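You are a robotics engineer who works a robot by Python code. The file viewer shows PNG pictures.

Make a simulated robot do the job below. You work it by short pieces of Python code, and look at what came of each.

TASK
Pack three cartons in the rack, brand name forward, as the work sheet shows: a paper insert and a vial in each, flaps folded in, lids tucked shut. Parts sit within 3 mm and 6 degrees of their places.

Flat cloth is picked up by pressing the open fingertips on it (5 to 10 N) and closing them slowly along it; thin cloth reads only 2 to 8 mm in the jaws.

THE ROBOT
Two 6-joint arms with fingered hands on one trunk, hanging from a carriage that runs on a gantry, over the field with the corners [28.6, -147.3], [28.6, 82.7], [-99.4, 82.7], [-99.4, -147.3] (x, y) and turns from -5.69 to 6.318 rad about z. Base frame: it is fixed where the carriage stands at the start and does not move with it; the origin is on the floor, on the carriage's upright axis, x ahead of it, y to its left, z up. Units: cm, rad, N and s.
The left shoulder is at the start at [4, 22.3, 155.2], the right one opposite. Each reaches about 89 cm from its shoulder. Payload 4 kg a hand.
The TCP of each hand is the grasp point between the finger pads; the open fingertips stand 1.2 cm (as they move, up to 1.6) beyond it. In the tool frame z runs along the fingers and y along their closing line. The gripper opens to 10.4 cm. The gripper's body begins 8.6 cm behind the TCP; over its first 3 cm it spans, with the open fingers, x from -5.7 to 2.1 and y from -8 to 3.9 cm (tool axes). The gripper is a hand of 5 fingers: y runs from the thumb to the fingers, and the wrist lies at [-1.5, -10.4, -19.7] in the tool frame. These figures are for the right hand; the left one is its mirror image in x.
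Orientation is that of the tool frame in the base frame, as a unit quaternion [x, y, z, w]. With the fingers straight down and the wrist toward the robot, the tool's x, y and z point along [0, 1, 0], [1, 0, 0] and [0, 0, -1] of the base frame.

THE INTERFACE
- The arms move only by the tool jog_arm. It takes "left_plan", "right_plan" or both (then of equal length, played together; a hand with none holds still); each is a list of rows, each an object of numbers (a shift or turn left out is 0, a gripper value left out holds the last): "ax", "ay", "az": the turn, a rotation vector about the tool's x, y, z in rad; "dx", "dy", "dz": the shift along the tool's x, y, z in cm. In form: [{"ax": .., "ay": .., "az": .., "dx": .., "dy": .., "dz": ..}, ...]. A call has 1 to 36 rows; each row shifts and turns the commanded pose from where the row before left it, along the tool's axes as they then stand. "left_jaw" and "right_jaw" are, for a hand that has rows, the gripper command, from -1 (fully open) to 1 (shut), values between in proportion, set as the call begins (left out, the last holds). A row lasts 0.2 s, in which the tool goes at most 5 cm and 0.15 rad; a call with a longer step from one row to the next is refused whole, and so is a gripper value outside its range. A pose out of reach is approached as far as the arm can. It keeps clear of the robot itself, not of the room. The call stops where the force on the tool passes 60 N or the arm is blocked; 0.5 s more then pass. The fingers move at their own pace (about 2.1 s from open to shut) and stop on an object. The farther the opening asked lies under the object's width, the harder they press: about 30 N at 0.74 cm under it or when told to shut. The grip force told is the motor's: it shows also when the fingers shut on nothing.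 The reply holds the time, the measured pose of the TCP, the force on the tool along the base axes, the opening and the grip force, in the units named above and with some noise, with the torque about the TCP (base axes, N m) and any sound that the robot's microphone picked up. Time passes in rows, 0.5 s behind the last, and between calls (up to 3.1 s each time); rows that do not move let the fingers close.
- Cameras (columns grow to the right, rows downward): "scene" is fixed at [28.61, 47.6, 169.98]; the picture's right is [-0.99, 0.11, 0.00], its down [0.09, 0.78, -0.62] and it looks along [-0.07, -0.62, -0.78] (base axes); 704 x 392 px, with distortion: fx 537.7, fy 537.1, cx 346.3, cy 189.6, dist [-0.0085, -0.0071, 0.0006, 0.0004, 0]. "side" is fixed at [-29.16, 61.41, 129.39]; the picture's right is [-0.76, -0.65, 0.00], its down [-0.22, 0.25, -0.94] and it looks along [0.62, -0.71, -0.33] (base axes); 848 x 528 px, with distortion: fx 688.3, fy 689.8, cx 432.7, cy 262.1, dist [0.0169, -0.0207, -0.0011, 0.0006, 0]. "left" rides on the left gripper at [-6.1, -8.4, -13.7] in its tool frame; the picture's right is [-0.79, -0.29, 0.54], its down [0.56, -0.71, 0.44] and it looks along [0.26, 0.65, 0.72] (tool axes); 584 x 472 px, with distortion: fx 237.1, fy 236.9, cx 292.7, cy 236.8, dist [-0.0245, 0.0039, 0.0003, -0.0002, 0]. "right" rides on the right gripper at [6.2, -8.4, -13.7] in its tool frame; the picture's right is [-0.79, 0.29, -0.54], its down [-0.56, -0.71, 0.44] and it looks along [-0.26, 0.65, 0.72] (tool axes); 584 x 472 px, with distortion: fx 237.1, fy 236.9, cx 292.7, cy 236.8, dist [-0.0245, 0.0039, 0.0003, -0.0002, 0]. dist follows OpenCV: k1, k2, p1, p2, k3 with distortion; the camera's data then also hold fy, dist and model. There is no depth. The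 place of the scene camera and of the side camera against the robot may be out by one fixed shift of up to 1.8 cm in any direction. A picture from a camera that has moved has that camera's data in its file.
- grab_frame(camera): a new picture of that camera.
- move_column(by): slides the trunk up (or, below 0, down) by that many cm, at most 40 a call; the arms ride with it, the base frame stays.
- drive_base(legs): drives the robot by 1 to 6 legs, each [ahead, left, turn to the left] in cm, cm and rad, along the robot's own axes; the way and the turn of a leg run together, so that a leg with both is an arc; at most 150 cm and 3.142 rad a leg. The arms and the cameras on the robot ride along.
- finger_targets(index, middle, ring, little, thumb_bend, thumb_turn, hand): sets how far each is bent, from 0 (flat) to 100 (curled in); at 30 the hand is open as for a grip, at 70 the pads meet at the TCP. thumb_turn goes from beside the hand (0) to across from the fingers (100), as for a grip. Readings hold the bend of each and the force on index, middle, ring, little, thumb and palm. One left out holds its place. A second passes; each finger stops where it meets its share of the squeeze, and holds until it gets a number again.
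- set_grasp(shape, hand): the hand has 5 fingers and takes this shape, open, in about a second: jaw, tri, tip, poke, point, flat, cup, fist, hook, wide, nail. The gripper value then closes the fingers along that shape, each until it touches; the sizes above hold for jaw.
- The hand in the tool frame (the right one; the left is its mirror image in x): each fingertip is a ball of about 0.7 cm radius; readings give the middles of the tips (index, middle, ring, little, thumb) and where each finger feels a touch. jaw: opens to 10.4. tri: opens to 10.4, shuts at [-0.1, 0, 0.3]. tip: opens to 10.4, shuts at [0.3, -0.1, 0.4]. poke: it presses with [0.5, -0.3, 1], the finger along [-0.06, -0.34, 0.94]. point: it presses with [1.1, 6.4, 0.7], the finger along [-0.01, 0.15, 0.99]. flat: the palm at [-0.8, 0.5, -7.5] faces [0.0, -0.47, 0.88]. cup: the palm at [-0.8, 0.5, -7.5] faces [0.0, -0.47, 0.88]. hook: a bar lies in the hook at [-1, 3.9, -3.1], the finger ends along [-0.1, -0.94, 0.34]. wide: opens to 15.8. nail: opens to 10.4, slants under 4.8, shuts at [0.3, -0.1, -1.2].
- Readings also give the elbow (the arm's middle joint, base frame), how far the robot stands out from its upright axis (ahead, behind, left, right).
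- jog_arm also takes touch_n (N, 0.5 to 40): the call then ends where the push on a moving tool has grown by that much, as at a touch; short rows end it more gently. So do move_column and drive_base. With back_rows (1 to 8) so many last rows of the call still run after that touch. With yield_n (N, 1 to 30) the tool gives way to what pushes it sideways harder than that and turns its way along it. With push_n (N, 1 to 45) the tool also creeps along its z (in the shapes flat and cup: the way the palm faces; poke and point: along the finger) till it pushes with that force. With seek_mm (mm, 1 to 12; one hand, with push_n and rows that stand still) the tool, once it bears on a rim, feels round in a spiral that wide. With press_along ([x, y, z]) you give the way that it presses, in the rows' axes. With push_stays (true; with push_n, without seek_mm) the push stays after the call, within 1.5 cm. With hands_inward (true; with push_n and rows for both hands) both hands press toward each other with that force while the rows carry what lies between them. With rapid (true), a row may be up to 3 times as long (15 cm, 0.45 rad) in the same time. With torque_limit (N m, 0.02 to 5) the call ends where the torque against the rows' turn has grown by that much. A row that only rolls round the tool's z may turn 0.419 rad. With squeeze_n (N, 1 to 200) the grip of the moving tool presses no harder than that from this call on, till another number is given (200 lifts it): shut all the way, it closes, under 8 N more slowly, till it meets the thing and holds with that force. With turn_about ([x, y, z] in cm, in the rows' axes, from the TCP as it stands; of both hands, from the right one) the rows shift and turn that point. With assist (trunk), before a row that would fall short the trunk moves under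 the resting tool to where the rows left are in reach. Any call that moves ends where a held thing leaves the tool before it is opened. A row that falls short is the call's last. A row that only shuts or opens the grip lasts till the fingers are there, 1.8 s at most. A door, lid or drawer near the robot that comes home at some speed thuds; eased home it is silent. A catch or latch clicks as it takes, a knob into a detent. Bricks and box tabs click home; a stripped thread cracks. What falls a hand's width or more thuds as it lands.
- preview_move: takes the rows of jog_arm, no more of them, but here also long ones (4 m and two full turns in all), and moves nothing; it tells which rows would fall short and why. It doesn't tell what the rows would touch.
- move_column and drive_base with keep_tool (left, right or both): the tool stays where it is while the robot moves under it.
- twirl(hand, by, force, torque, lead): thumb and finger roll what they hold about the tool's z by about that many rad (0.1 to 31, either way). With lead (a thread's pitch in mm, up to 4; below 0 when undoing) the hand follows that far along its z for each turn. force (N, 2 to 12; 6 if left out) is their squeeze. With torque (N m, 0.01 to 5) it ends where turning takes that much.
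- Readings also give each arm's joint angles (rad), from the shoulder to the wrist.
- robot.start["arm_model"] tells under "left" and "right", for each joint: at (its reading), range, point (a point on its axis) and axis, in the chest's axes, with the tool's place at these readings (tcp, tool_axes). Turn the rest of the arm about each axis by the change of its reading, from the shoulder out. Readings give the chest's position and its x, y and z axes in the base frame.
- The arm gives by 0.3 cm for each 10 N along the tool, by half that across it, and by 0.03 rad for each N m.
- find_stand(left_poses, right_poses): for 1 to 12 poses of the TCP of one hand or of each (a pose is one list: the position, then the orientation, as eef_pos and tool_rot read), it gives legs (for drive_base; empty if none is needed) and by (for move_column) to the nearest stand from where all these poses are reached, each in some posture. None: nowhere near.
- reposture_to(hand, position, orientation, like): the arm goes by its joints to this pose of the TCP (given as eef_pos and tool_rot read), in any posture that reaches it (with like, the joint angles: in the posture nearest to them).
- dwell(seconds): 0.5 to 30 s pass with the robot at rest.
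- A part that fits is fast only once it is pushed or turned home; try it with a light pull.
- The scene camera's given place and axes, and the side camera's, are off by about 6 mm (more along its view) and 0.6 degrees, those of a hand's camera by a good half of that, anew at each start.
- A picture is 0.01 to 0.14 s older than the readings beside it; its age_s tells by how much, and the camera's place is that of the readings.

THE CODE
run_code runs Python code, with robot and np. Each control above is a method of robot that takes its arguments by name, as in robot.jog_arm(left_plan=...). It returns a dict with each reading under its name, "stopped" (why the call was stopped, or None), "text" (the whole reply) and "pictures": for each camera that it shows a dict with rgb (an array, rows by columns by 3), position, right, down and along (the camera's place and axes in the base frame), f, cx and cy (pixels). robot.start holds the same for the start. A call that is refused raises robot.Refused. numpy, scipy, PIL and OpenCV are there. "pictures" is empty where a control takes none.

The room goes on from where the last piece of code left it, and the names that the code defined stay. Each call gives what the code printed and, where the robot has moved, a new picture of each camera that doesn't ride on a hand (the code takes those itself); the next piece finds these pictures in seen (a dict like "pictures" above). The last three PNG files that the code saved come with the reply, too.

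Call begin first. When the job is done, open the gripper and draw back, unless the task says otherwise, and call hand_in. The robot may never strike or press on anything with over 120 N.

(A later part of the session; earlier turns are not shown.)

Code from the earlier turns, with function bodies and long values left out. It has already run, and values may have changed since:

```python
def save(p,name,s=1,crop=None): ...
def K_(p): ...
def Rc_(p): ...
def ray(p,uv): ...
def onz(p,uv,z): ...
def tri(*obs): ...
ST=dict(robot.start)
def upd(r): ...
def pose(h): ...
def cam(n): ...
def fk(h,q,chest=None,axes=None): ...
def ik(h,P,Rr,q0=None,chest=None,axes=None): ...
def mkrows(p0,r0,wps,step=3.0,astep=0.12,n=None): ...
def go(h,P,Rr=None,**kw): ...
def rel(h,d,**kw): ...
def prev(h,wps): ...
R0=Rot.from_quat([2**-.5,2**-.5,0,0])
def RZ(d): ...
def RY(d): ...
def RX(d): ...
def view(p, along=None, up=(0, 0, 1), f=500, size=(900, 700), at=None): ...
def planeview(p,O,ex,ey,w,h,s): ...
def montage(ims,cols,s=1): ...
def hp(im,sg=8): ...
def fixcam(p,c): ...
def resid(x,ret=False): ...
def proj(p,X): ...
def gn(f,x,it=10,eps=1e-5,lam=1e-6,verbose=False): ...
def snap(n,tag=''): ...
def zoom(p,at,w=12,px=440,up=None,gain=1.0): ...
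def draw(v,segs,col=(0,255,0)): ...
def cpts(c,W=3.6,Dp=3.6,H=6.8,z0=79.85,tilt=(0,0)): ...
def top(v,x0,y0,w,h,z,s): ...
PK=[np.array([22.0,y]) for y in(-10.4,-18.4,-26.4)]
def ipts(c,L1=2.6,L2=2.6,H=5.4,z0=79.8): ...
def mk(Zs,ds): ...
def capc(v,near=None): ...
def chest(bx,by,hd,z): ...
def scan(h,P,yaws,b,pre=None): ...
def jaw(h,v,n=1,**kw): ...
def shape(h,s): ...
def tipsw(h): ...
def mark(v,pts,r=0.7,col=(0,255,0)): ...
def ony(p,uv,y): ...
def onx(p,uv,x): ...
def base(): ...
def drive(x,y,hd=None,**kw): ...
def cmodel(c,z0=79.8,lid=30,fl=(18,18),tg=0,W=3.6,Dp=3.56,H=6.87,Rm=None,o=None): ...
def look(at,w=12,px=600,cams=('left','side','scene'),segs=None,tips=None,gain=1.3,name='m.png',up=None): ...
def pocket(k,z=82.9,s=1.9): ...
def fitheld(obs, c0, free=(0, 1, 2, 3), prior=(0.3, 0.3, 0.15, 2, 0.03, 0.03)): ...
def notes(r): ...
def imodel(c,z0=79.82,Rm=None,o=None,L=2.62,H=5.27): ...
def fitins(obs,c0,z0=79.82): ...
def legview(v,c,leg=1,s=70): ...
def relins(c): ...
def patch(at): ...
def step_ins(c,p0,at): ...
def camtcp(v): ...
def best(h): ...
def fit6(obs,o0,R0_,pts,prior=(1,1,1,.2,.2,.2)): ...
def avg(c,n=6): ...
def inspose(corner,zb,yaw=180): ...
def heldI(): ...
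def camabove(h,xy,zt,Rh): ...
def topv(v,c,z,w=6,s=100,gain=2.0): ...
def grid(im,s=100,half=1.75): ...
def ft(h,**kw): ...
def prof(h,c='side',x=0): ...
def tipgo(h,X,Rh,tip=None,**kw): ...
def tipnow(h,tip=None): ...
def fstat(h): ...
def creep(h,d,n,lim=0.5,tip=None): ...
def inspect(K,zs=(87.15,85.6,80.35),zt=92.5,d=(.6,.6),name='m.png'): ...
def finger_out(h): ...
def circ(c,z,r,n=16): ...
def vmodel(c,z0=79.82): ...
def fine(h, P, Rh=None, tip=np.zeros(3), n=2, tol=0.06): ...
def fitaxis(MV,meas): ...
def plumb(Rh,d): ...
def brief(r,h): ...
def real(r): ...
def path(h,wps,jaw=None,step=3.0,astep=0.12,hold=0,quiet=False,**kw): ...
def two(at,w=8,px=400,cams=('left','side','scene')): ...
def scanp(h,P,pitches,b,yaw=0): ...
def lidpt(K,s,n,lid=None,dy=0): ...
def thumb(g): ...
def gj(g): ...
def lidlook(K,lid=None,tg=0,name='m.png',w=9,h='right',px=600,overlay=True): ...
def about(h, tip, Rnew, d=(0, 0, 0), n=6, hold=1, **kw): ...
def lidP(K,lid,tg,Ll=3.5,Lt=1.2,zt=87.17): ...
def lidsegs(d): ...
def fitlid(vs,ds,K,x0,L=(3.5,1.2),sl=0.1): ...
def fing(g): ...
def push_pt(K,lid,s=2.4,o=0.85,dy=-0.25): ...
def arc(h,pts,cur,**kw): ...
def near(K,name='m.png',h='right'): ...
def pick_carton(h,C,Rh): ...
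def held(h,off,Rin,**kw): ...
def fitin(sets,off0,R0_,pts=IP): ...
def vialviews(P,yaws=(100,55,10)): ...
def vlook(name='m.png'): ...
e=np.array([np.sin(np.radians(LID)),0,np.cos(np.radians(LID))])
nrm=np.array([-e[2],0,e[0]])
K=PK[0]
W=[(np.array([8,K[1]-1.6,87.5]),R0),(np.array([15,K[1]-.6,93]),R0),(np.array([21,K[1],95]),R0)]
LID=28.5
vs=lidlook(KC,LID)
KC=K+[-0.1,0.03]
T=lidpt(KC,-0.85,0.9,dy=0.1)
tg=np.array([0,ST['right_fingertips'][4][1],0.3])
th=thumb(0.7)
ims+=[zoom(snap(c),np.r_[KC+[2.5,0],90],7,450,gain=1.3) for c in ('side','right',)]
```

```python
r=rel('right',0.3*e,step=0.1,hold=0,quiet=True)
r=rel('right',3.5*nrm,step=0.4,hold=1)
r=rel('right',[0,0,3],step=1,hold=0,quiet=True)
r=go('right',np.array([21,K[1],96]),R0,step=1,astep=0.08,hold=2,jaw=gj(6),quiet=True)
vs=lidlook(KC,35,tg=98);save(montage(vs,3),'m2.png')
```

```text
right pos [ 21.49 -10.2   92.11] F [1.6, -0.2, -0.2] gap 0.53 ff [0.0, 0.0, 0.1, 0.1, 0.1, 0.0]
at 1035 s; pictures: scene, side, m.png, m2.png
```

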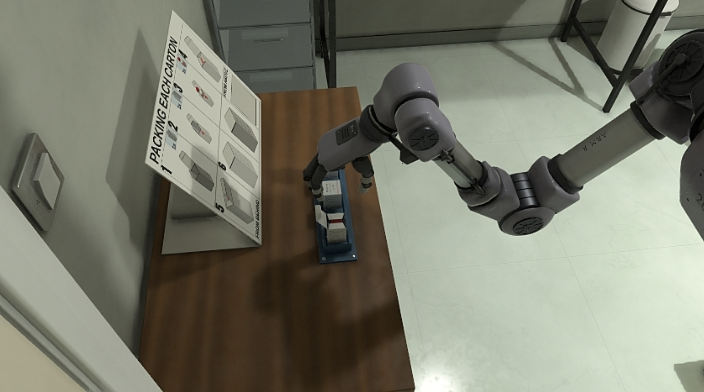

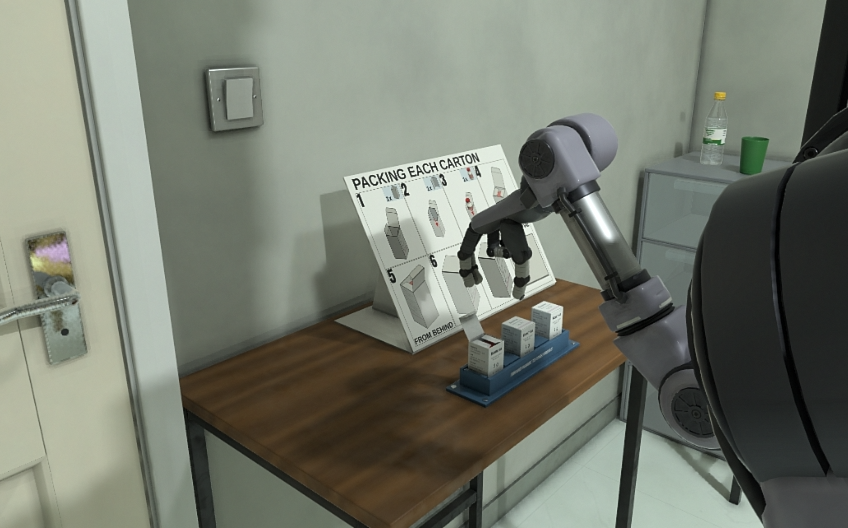

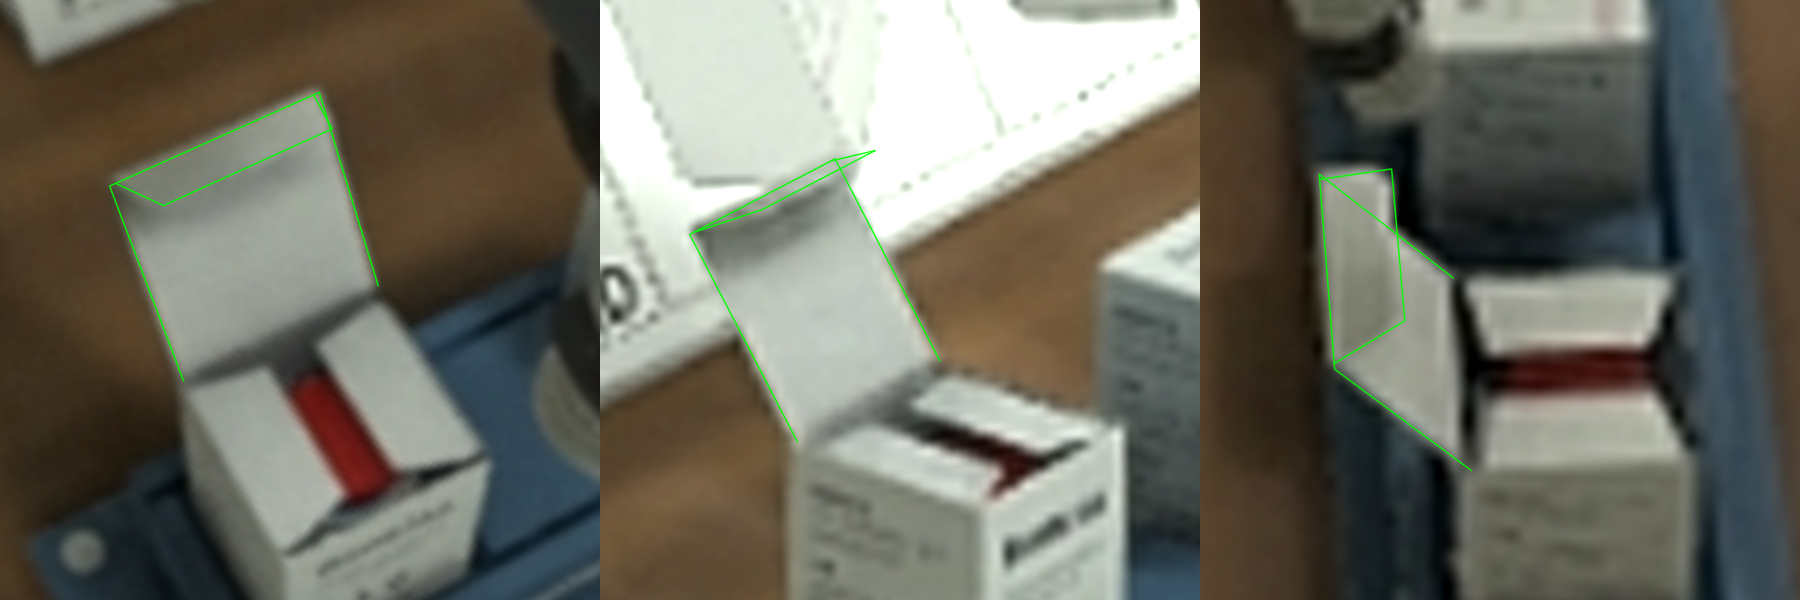

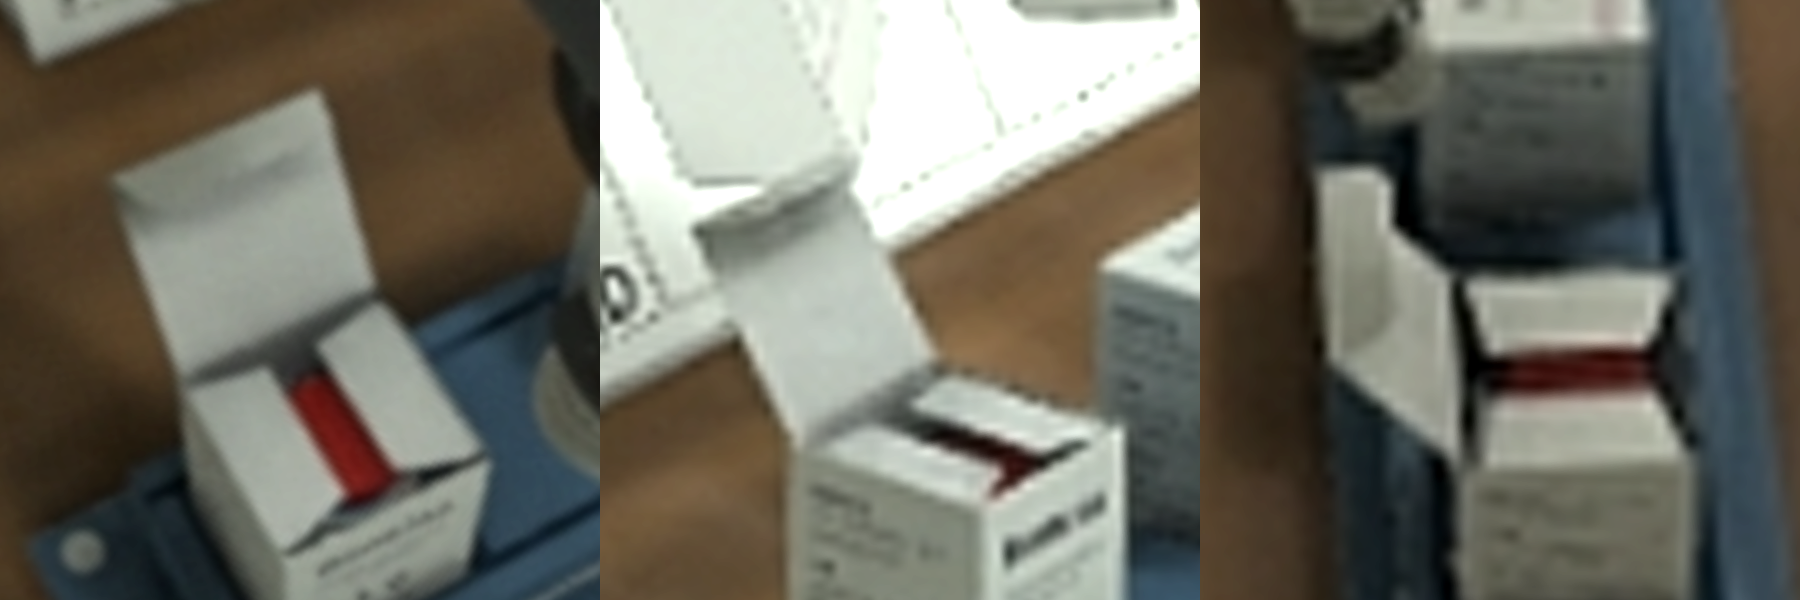

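```python
KC=K+[0.0,0.05];fg=fing(6)
S=push_pt(KC,35)+[1.3,0,0];print(S)
r=tipgo('right',S+[0,0,6],R0,tip=fg,step=1,hold=1,quiet=True)
r=tipgo('right',S+[0,0,1],R0,tip=fg,step=0.8,hold=2,quiet=True);print(fine('right',S+[0,0,1],tip=fg))
r=rel('right',[0,0,-1],step=0.4,hold=1,touch_n=2)
cur=tipnow('right',fg);print(cur-S)
r=arc('right',[push_pt(KC,a) for a in (35,28,20,12,4,-4,-12,-20,-26)],cur,step=0.3,hold=2)
cur=tipnow('right',fg);print(cur-push_pt(KC,-26))
Za=[zoom(snap(c),np.r_[KC+[0.5,0],88.5],8,600,gain=1.4) for c in ('right','side','scene')]
K2=KC+[-0.23,0]
if fstat('right')<0.8:
    r=arc('right',[push_pt(K2,a) for a in (-30,-36,-42,-48,-54,-60)],cur,step=0.25,hold=2)
cur=tipnow('right',fg);print(cur-push_pt(K2,-60))
vs=near(K2);save(montage(Za+vs,3),'m.png')
```

```text
[ 27.15 -10.6   88.65]
[0.07 0.01 0.06]
right pos [ 23.53 -10.5   88.96] F [0.0, -0.2, 0.6] gap 6.1 ff [0.0, 0.0, 0.0, 0.0, 0.0, 0.0]   
[-0.    0.14 -0.05]
right pos [ 19.85 -10.78  90.21] F [-0.11, -0.42, -0.57] gap 6.1 ff [0.1, 0.0, 0.0, 0.0, 0.0, 0.1]   
[-0.03 -0.19  0.1 ]
right pos [ 18.24 -10.53  89.44] F [-0.21, -0.29, -0.32] gap 6.1 ff [0.0, 0.1, 0.1, 0.0, 0.0, 0.0]   
[ 0.02  0.06 -0.09]
at 1048 s; pictures: scene, side, m.png
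```

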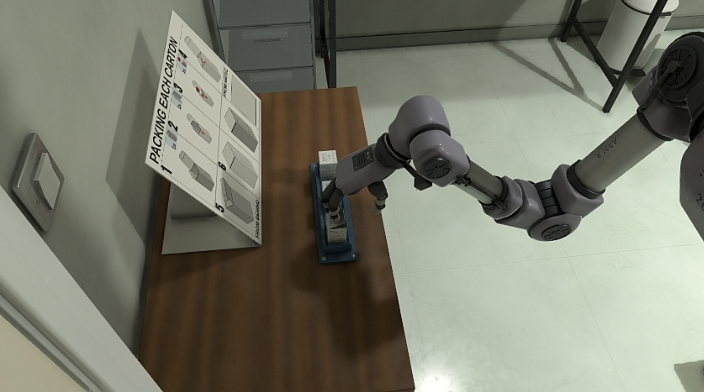

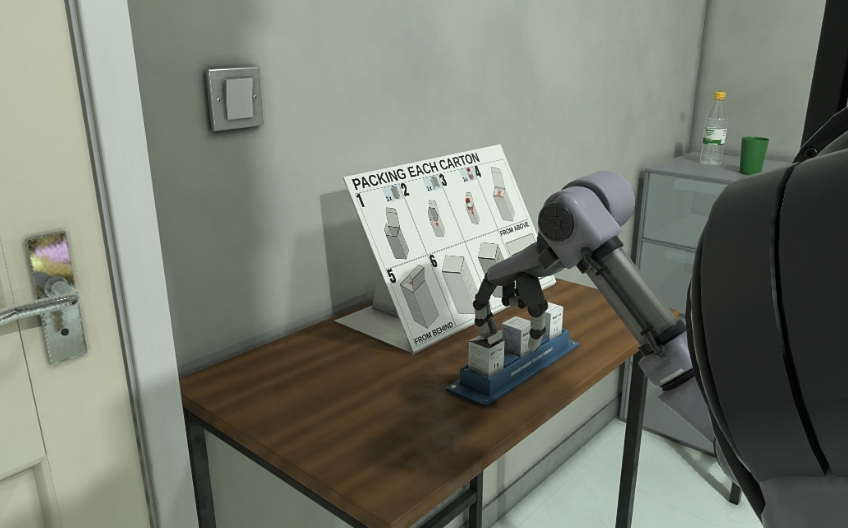

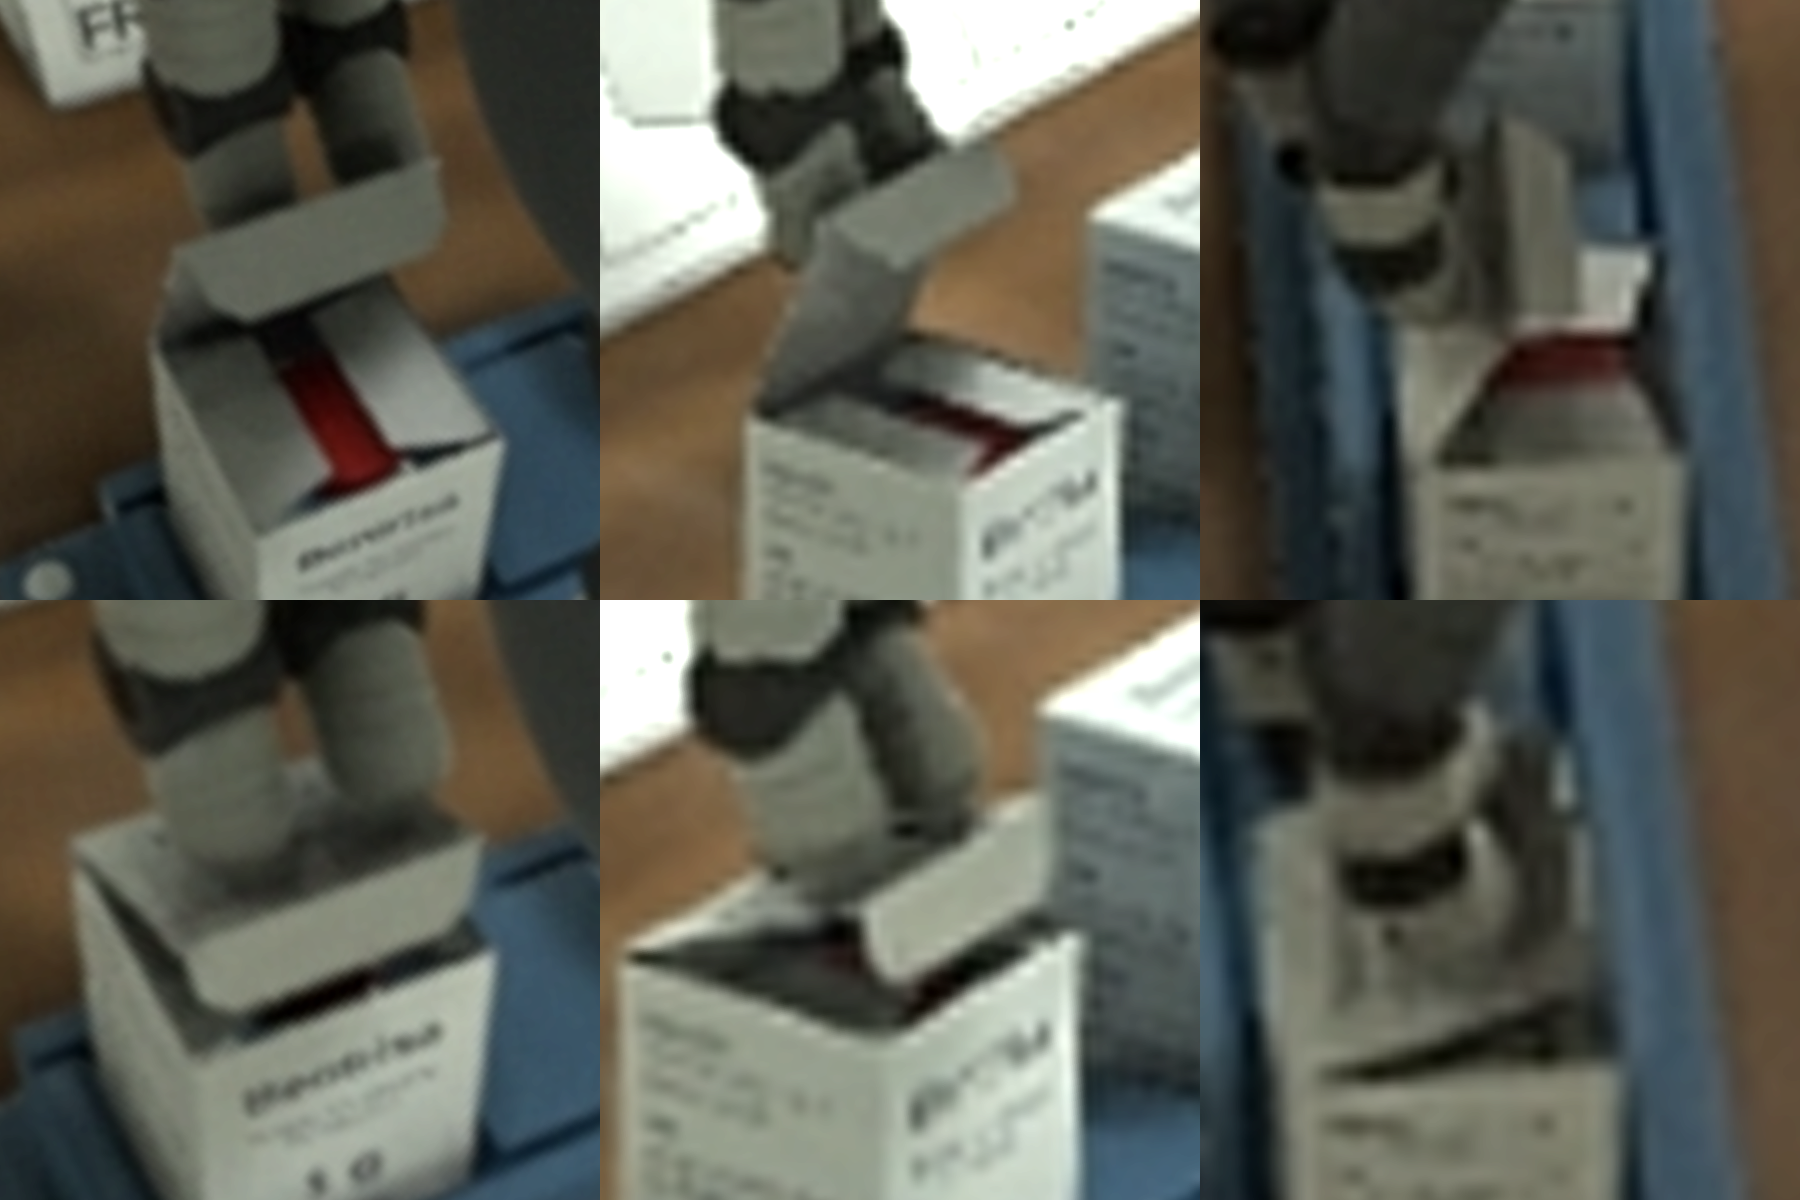

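```python
ims=[];ims2=[]
c0=push_pt(K2,-60)
for a in (-64,-68,-72,-76):
    r=rel('right',push_pt(K2,a)-c0,step=0.1,hold=1,quiet=True);c0=push_pt(K2,a)
    print(a,tipnow('right',fg)-c0,ST['right_finger forces'],[l for l in notes(r) if 'mean' not in l])
    ims.append(zoom(snap('right'),np.r_[K2+[-.5,0],87.8],6,450,gain=1.5));ims2.append(zoom(snap('side'),np.r_[K2+[-.5,0],87.8],6,450,gain=1.2))
    if fstat('right')>0.8: break
save(montage(ims+ims2,len(ims)),'m.png')
```

```text
-64 [ 0.05  0.16 -0.13] [0.1, 0.0, 0.0, 0.0, 0.0, 0.0] []
-68 [-0.07 -0.03 -0.07] [0.1, 0.1, 0.0, 0.1, 0.1, 0.0] []
-72 [ 0.11  0.06 -0.1 ] [0.0, 0.2, 0.0, 0.1, 0.1, 0.0] []
-76 [ 0.02  0.04 -0.09] [0.0, 0.0, 0.0, 0.1, 0.0, 0.1] []
at 1051 s; pictures: scene, side, m.png
```

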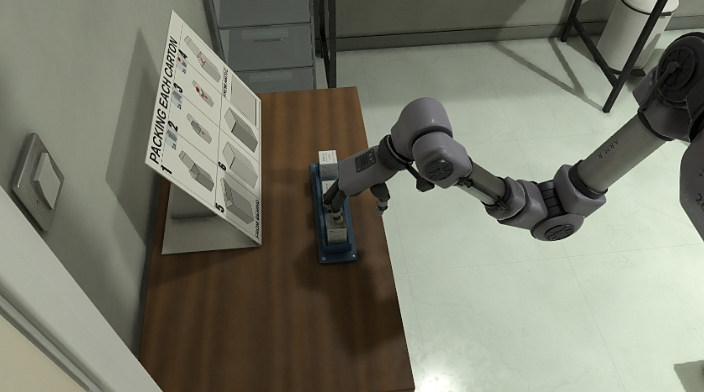

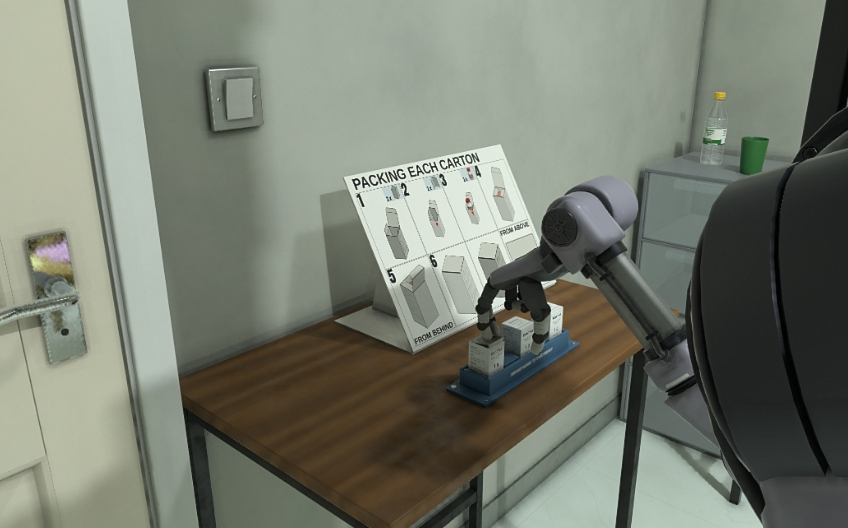

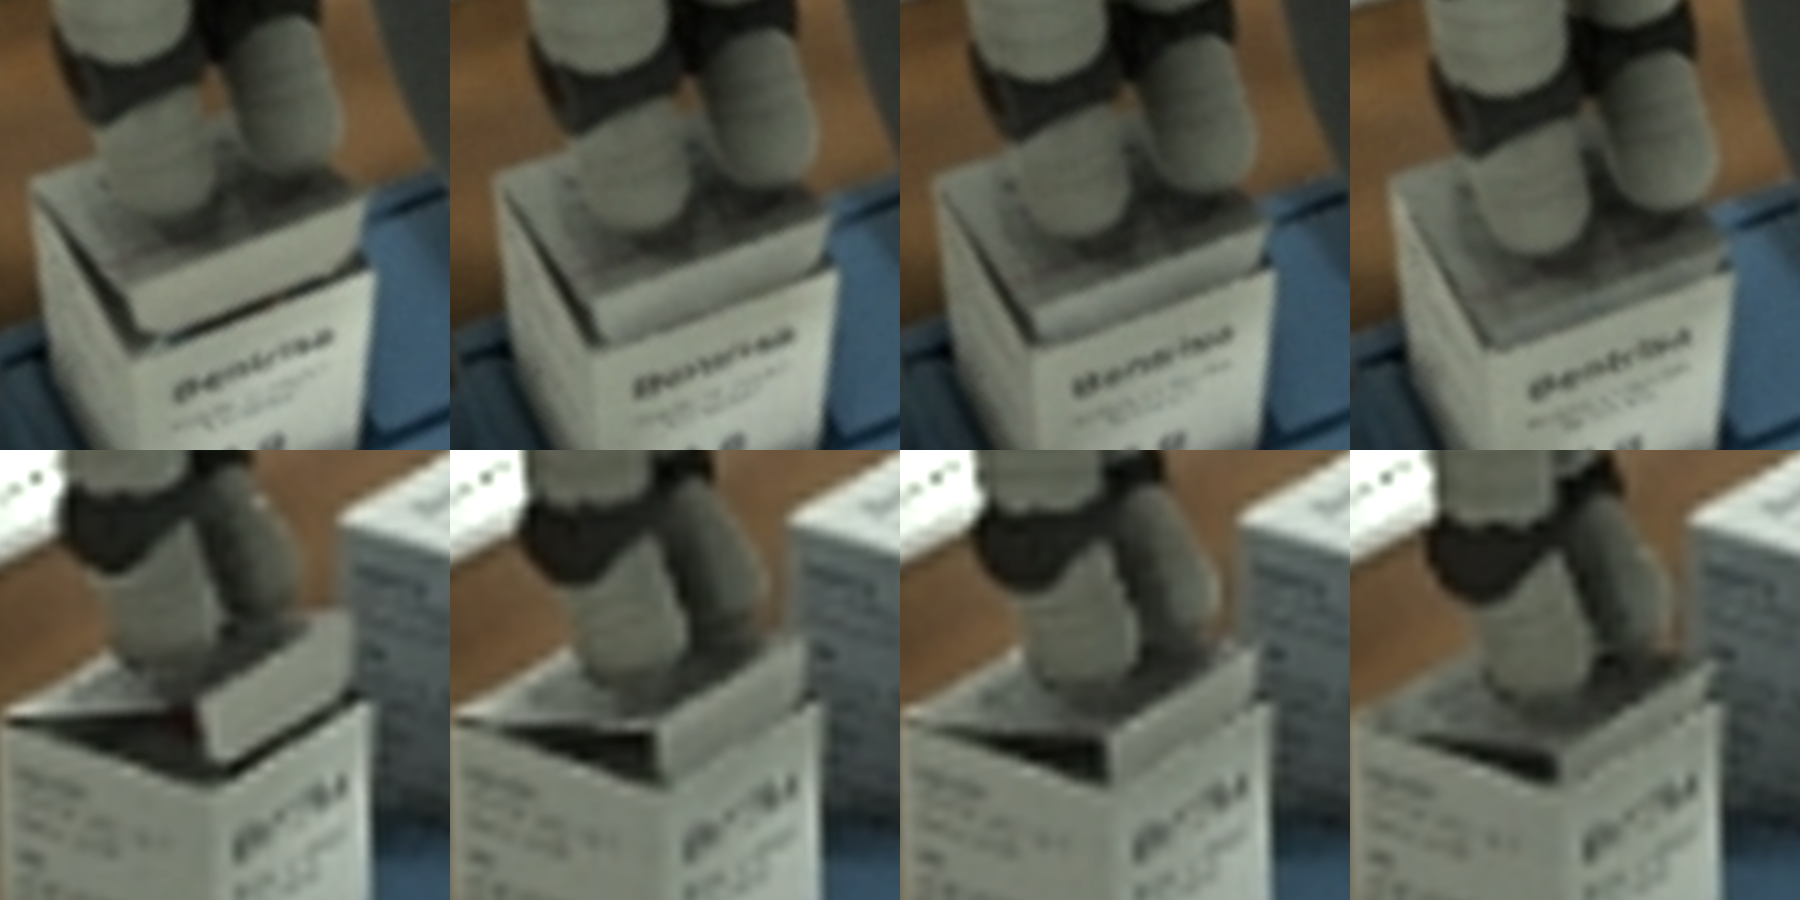

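```python
for i in range(9):
    r=rel('right',[-0.03,0.02,-0.11] if i<3 else [0,0,-0.11],step=0.13,hold=1,quiet=True)
    f=sum(ST['right_finger forces'][:2]);print(tipnow('right',fg)-np.r_[KC,0],ST['right_finger forces'],ST['right_ft_force'],[l for l in notes(r) if 'mean' not in l and 'touch' not in l])
    if f>4: break
Za=[zoom(snap(c),np.r_[KC,87.3],6.5,600,gain=1.4) for c in ('right','side','scene')]
r=rel('right',[0,0,1],step=0.3,hold=0,quiet=True)
r=rel('right',[0,0,4],step=1,hold=2,quiet=True)
Zb=[zoom(snap(c),np.r_[KC,87.3],6.5,600,gain=1.15) for c in ('right','side','scene')]
save(montage(Za+Zb,3),'m.png')
```

```text
[-0.5  -0.35 88.41] [0.0, 0.0, 0.0, 0.0, 0.0, 0.1] [0.3, 0.3, 0.2] []
[-0.61 -0.17 88.41] [0.1, 0.0, 0.1, 0.0, 0.0, 0.0] [-0.2, 0.6, 0.0] []
[-0.64 -0.13 88.19] [0.1, 2.0, 0.1, 0.1, 0.0, 0.0] [0.0, 0.8, 1.5] []
[-0.59 -0.1  88.1 ] [0.5, 3.4, 0.0, 0.0, 0.0, 0.0] [-0.4, 0.4, 3.7] []
[-0.58 -0.1  88.07] [1.2, 4.1, 0.0, 0.0, 0.0, 0.0] [0.2, -0.1, 5.5] []
at 1056 s; pictures: scene, side, m.png
```

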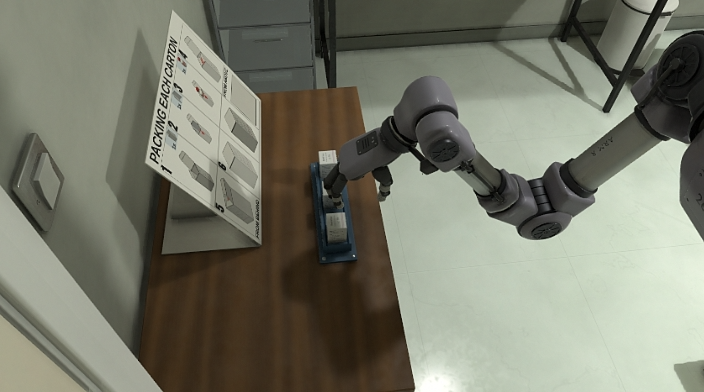

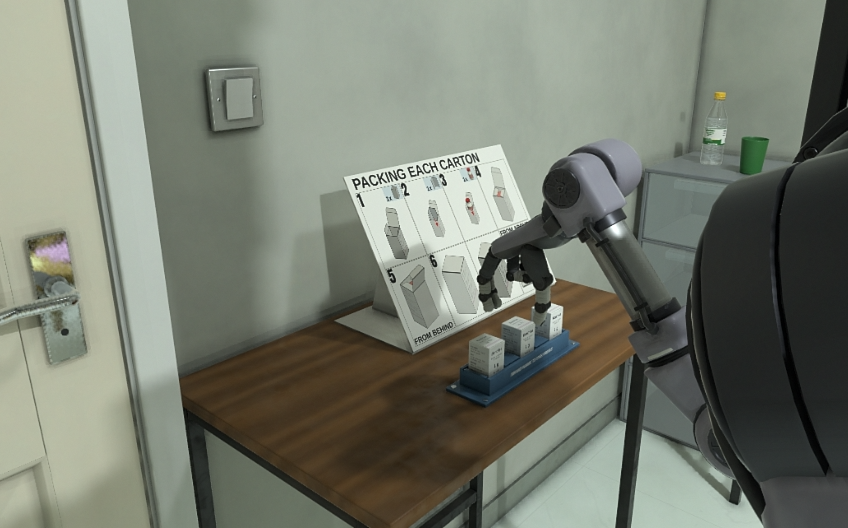

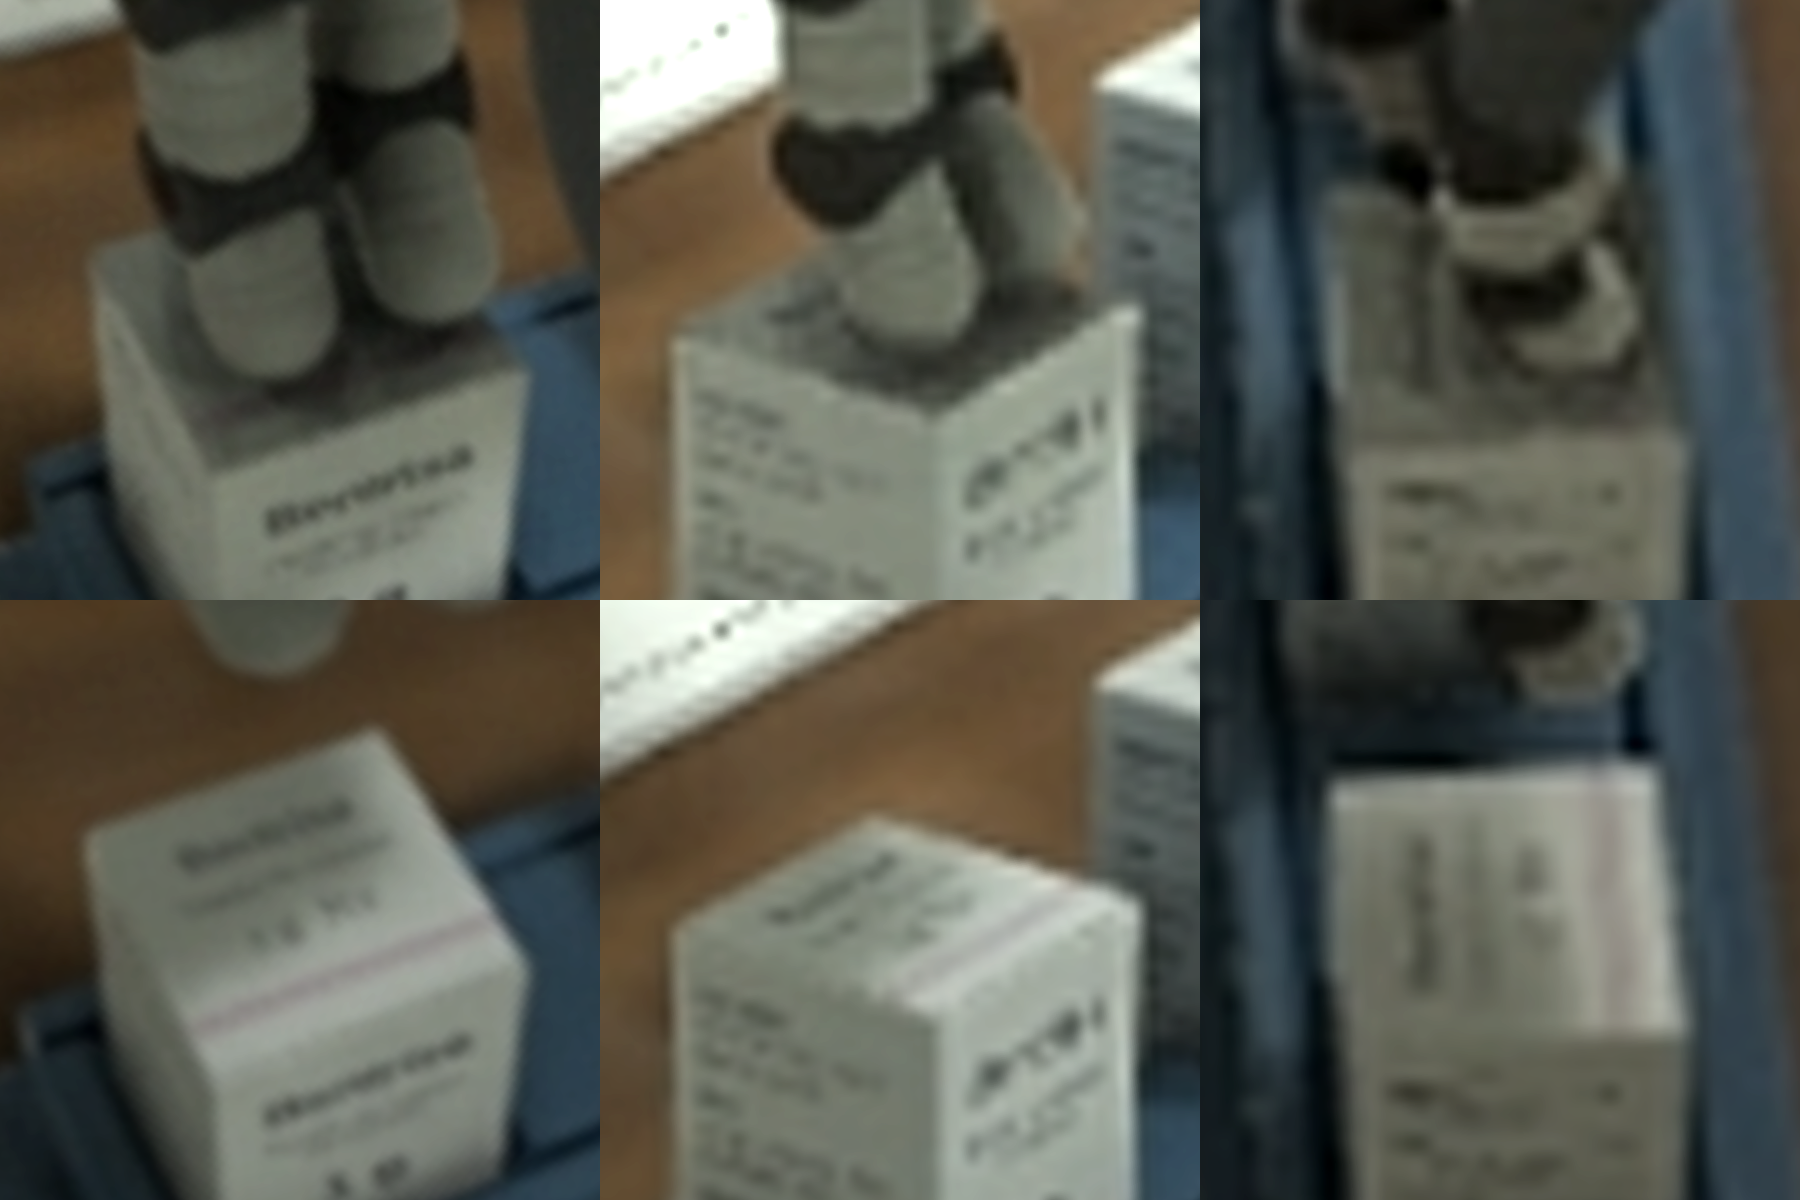

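```python
RP=RY(-50)*R0
W=[(np.array([15,-12,95]),R0),(np.array([16,-18,93]),RP),(np.array([15,-21,88.5]),RP)]
prev('right',W)
r=path('right',W,step=1.5,astep=0.1,hold=3,touch_n=5)
v=snap('right');print(v['position'])
save(v,'m2.png',s=2)
ims=[zoom(v,np.r_[PK[k],85.7],7,600,gain=1.3) for k in range(3)]
s=snap('side');ims+=[zoom(s,np.r_[PK[k],85.7],8,600,gain=1.0) for k in range(3)]
save(montage(ims,3),'m.png')
```

```text
every row is in reach
right fingertips at the last pose, as now bent (base frame): [[17.8, -20.1, 91.1], [17.8, -22.0, 91.1], [10.4, -23.6, 91.5], [9.9, -25.2, 91.7], [13.0, -21.0, 85.4]]
right pos [ 14.92 -20.97  88.52] F [-0.12, 0.03, 0.14] gap 6.14 ff [0.0, 0.0, 0.0, 0.1, 0.0, 0.1]   
[ -1.01 -14.8   90.65]
at 1063 s; pictures: scene, side, m2.png, m.png
```

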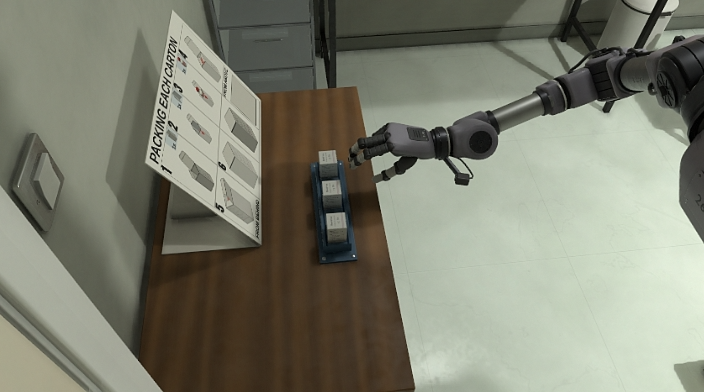

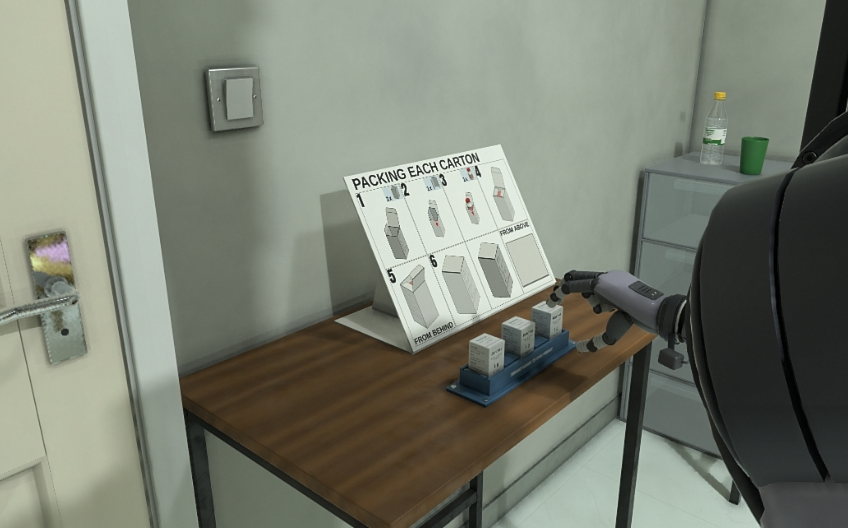

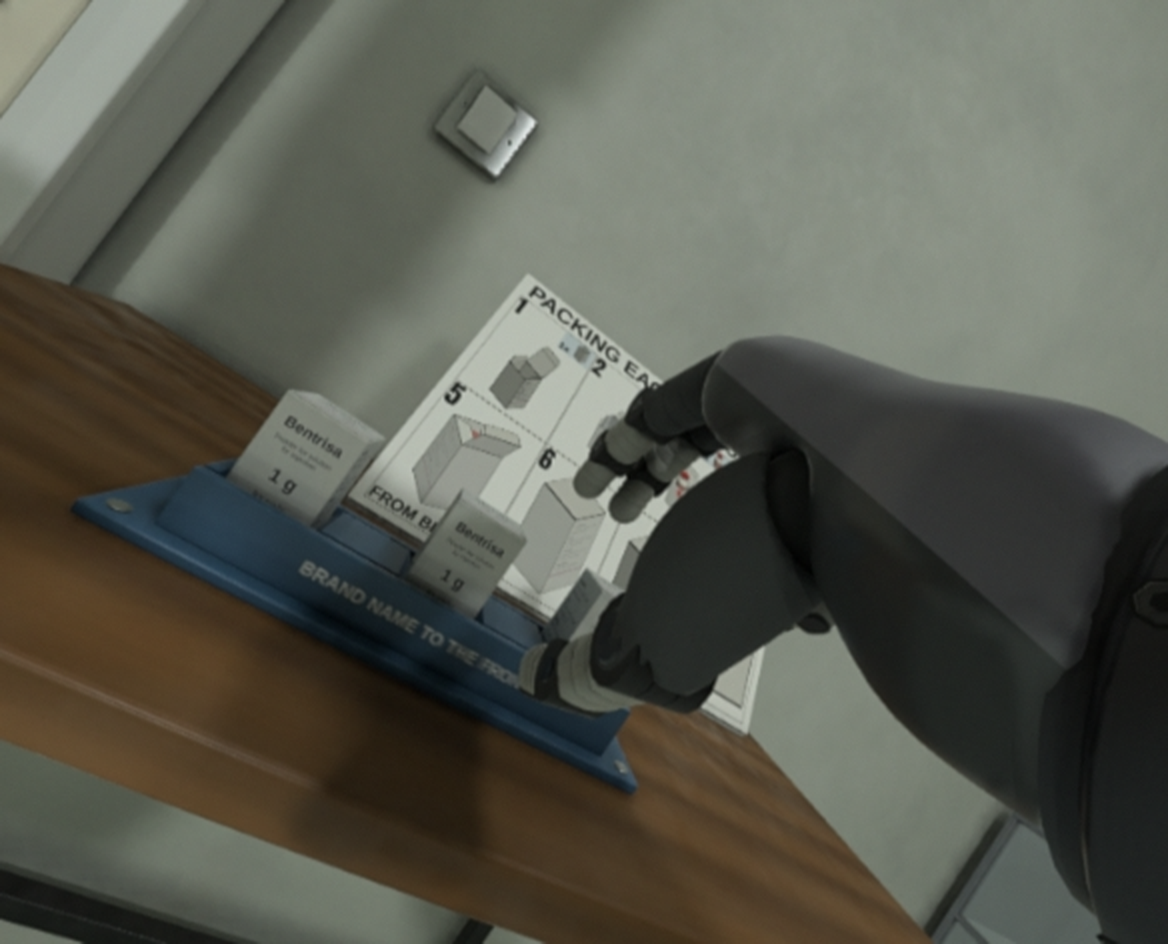

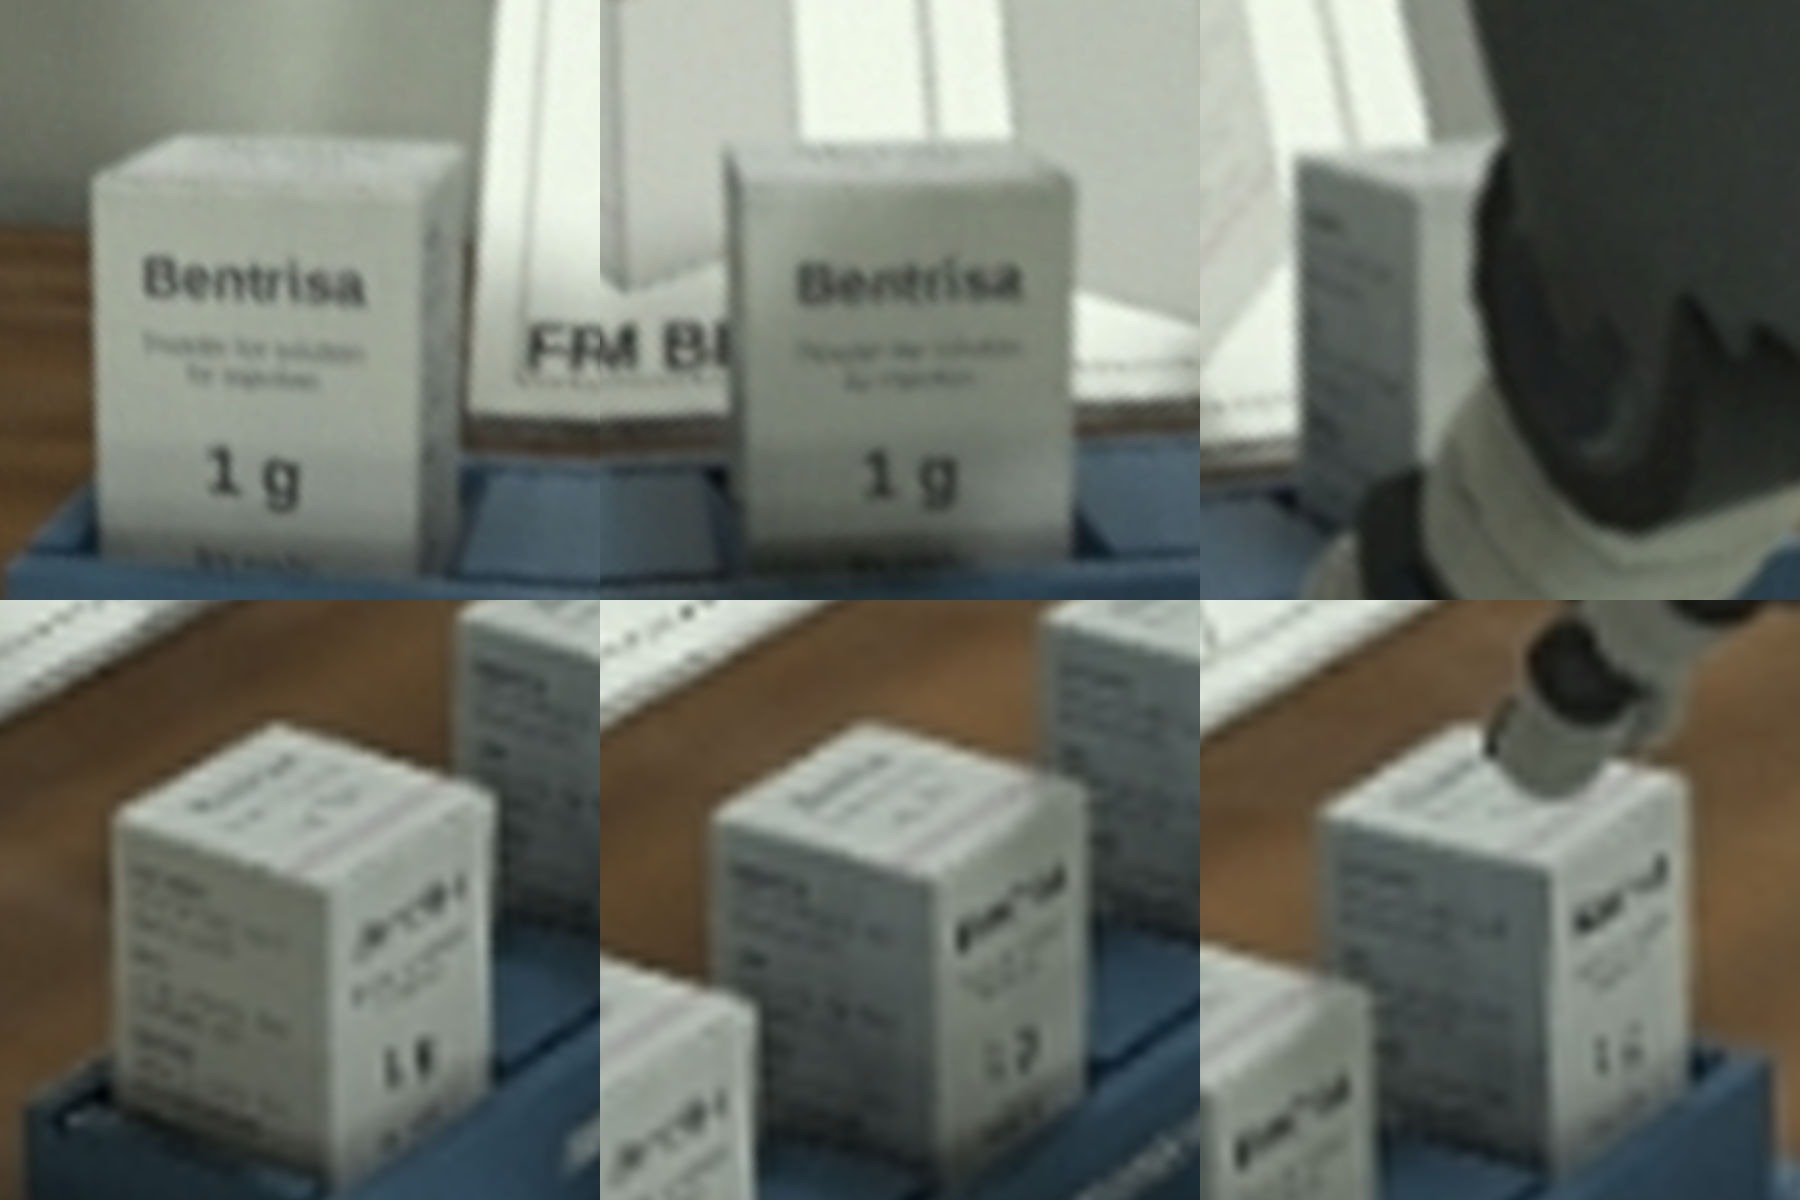

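```python
W=[(np.array([15,-31,88.5]),RP)]
prev('right',W)
r=path('right',W,step=1.5,astep=0.1,hold=3,touch_n=5)
v=snap('right');print(v['position'])
ims=[zoom(v,np.r_[PK[k],85.7],7,600,gain=1.3) for k in range(3)]
save(montage(ims,3),'m.png')
W=[(np.array([15,-31,96]),RP),(np.array([30,-40,103]),RP)]
prev('right',W)
```

```text
right hand would fall short: row 2 (row 2: joint 6 at its end (1 is at the shoulder); short by 1.0 cm and 0.017 rad; another posture of the arm reaches the last pose; with assist the robot looks for a place from which the rows are in reach)
right fingertips at the last pose, as now bent (base frame): [[18.0, -30.2, 91.2], [18.0, -32.1, 91.2], [10.6, -33.7, 91.5], [10.0, -35.3, 91.8], [13.1, -31.1, 85.4]]
right pos [ 15.12 -30.16  88.82] F [-0.2, -1.6, 0.6] gap 6.14 ff [0.0, 0.0, 0.1, 0.0, 0.0, 0.0]   
   > right hand out of reach, approached as far as the arm can: row 7 (row 7: joint 6 at its end (1 is at the shoulder); short by 0.9 cm and 0.017 rad)
[ -0.85 -23.76  90.6 ]
right hand would fall short: row 1, 2, 3, 4 (row 1: the arm can't take that pose from this posture; short by 3.2 cm and 0.0 rad; another posture of the arm reaches the last pose; with assist the robot looks for a place from which the rows are in reach)
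right fingertips at the last pose, as now bent (base frame): [[32.8, -39.1, 105.5], [32.8, -41.0, 105.5], [25.4, -42.6, 105.9], [24.8, -44.2, 106.1], [28.0, -40.0, 99.7]]
at 1067 s; pictures: scene, side, m.png
```

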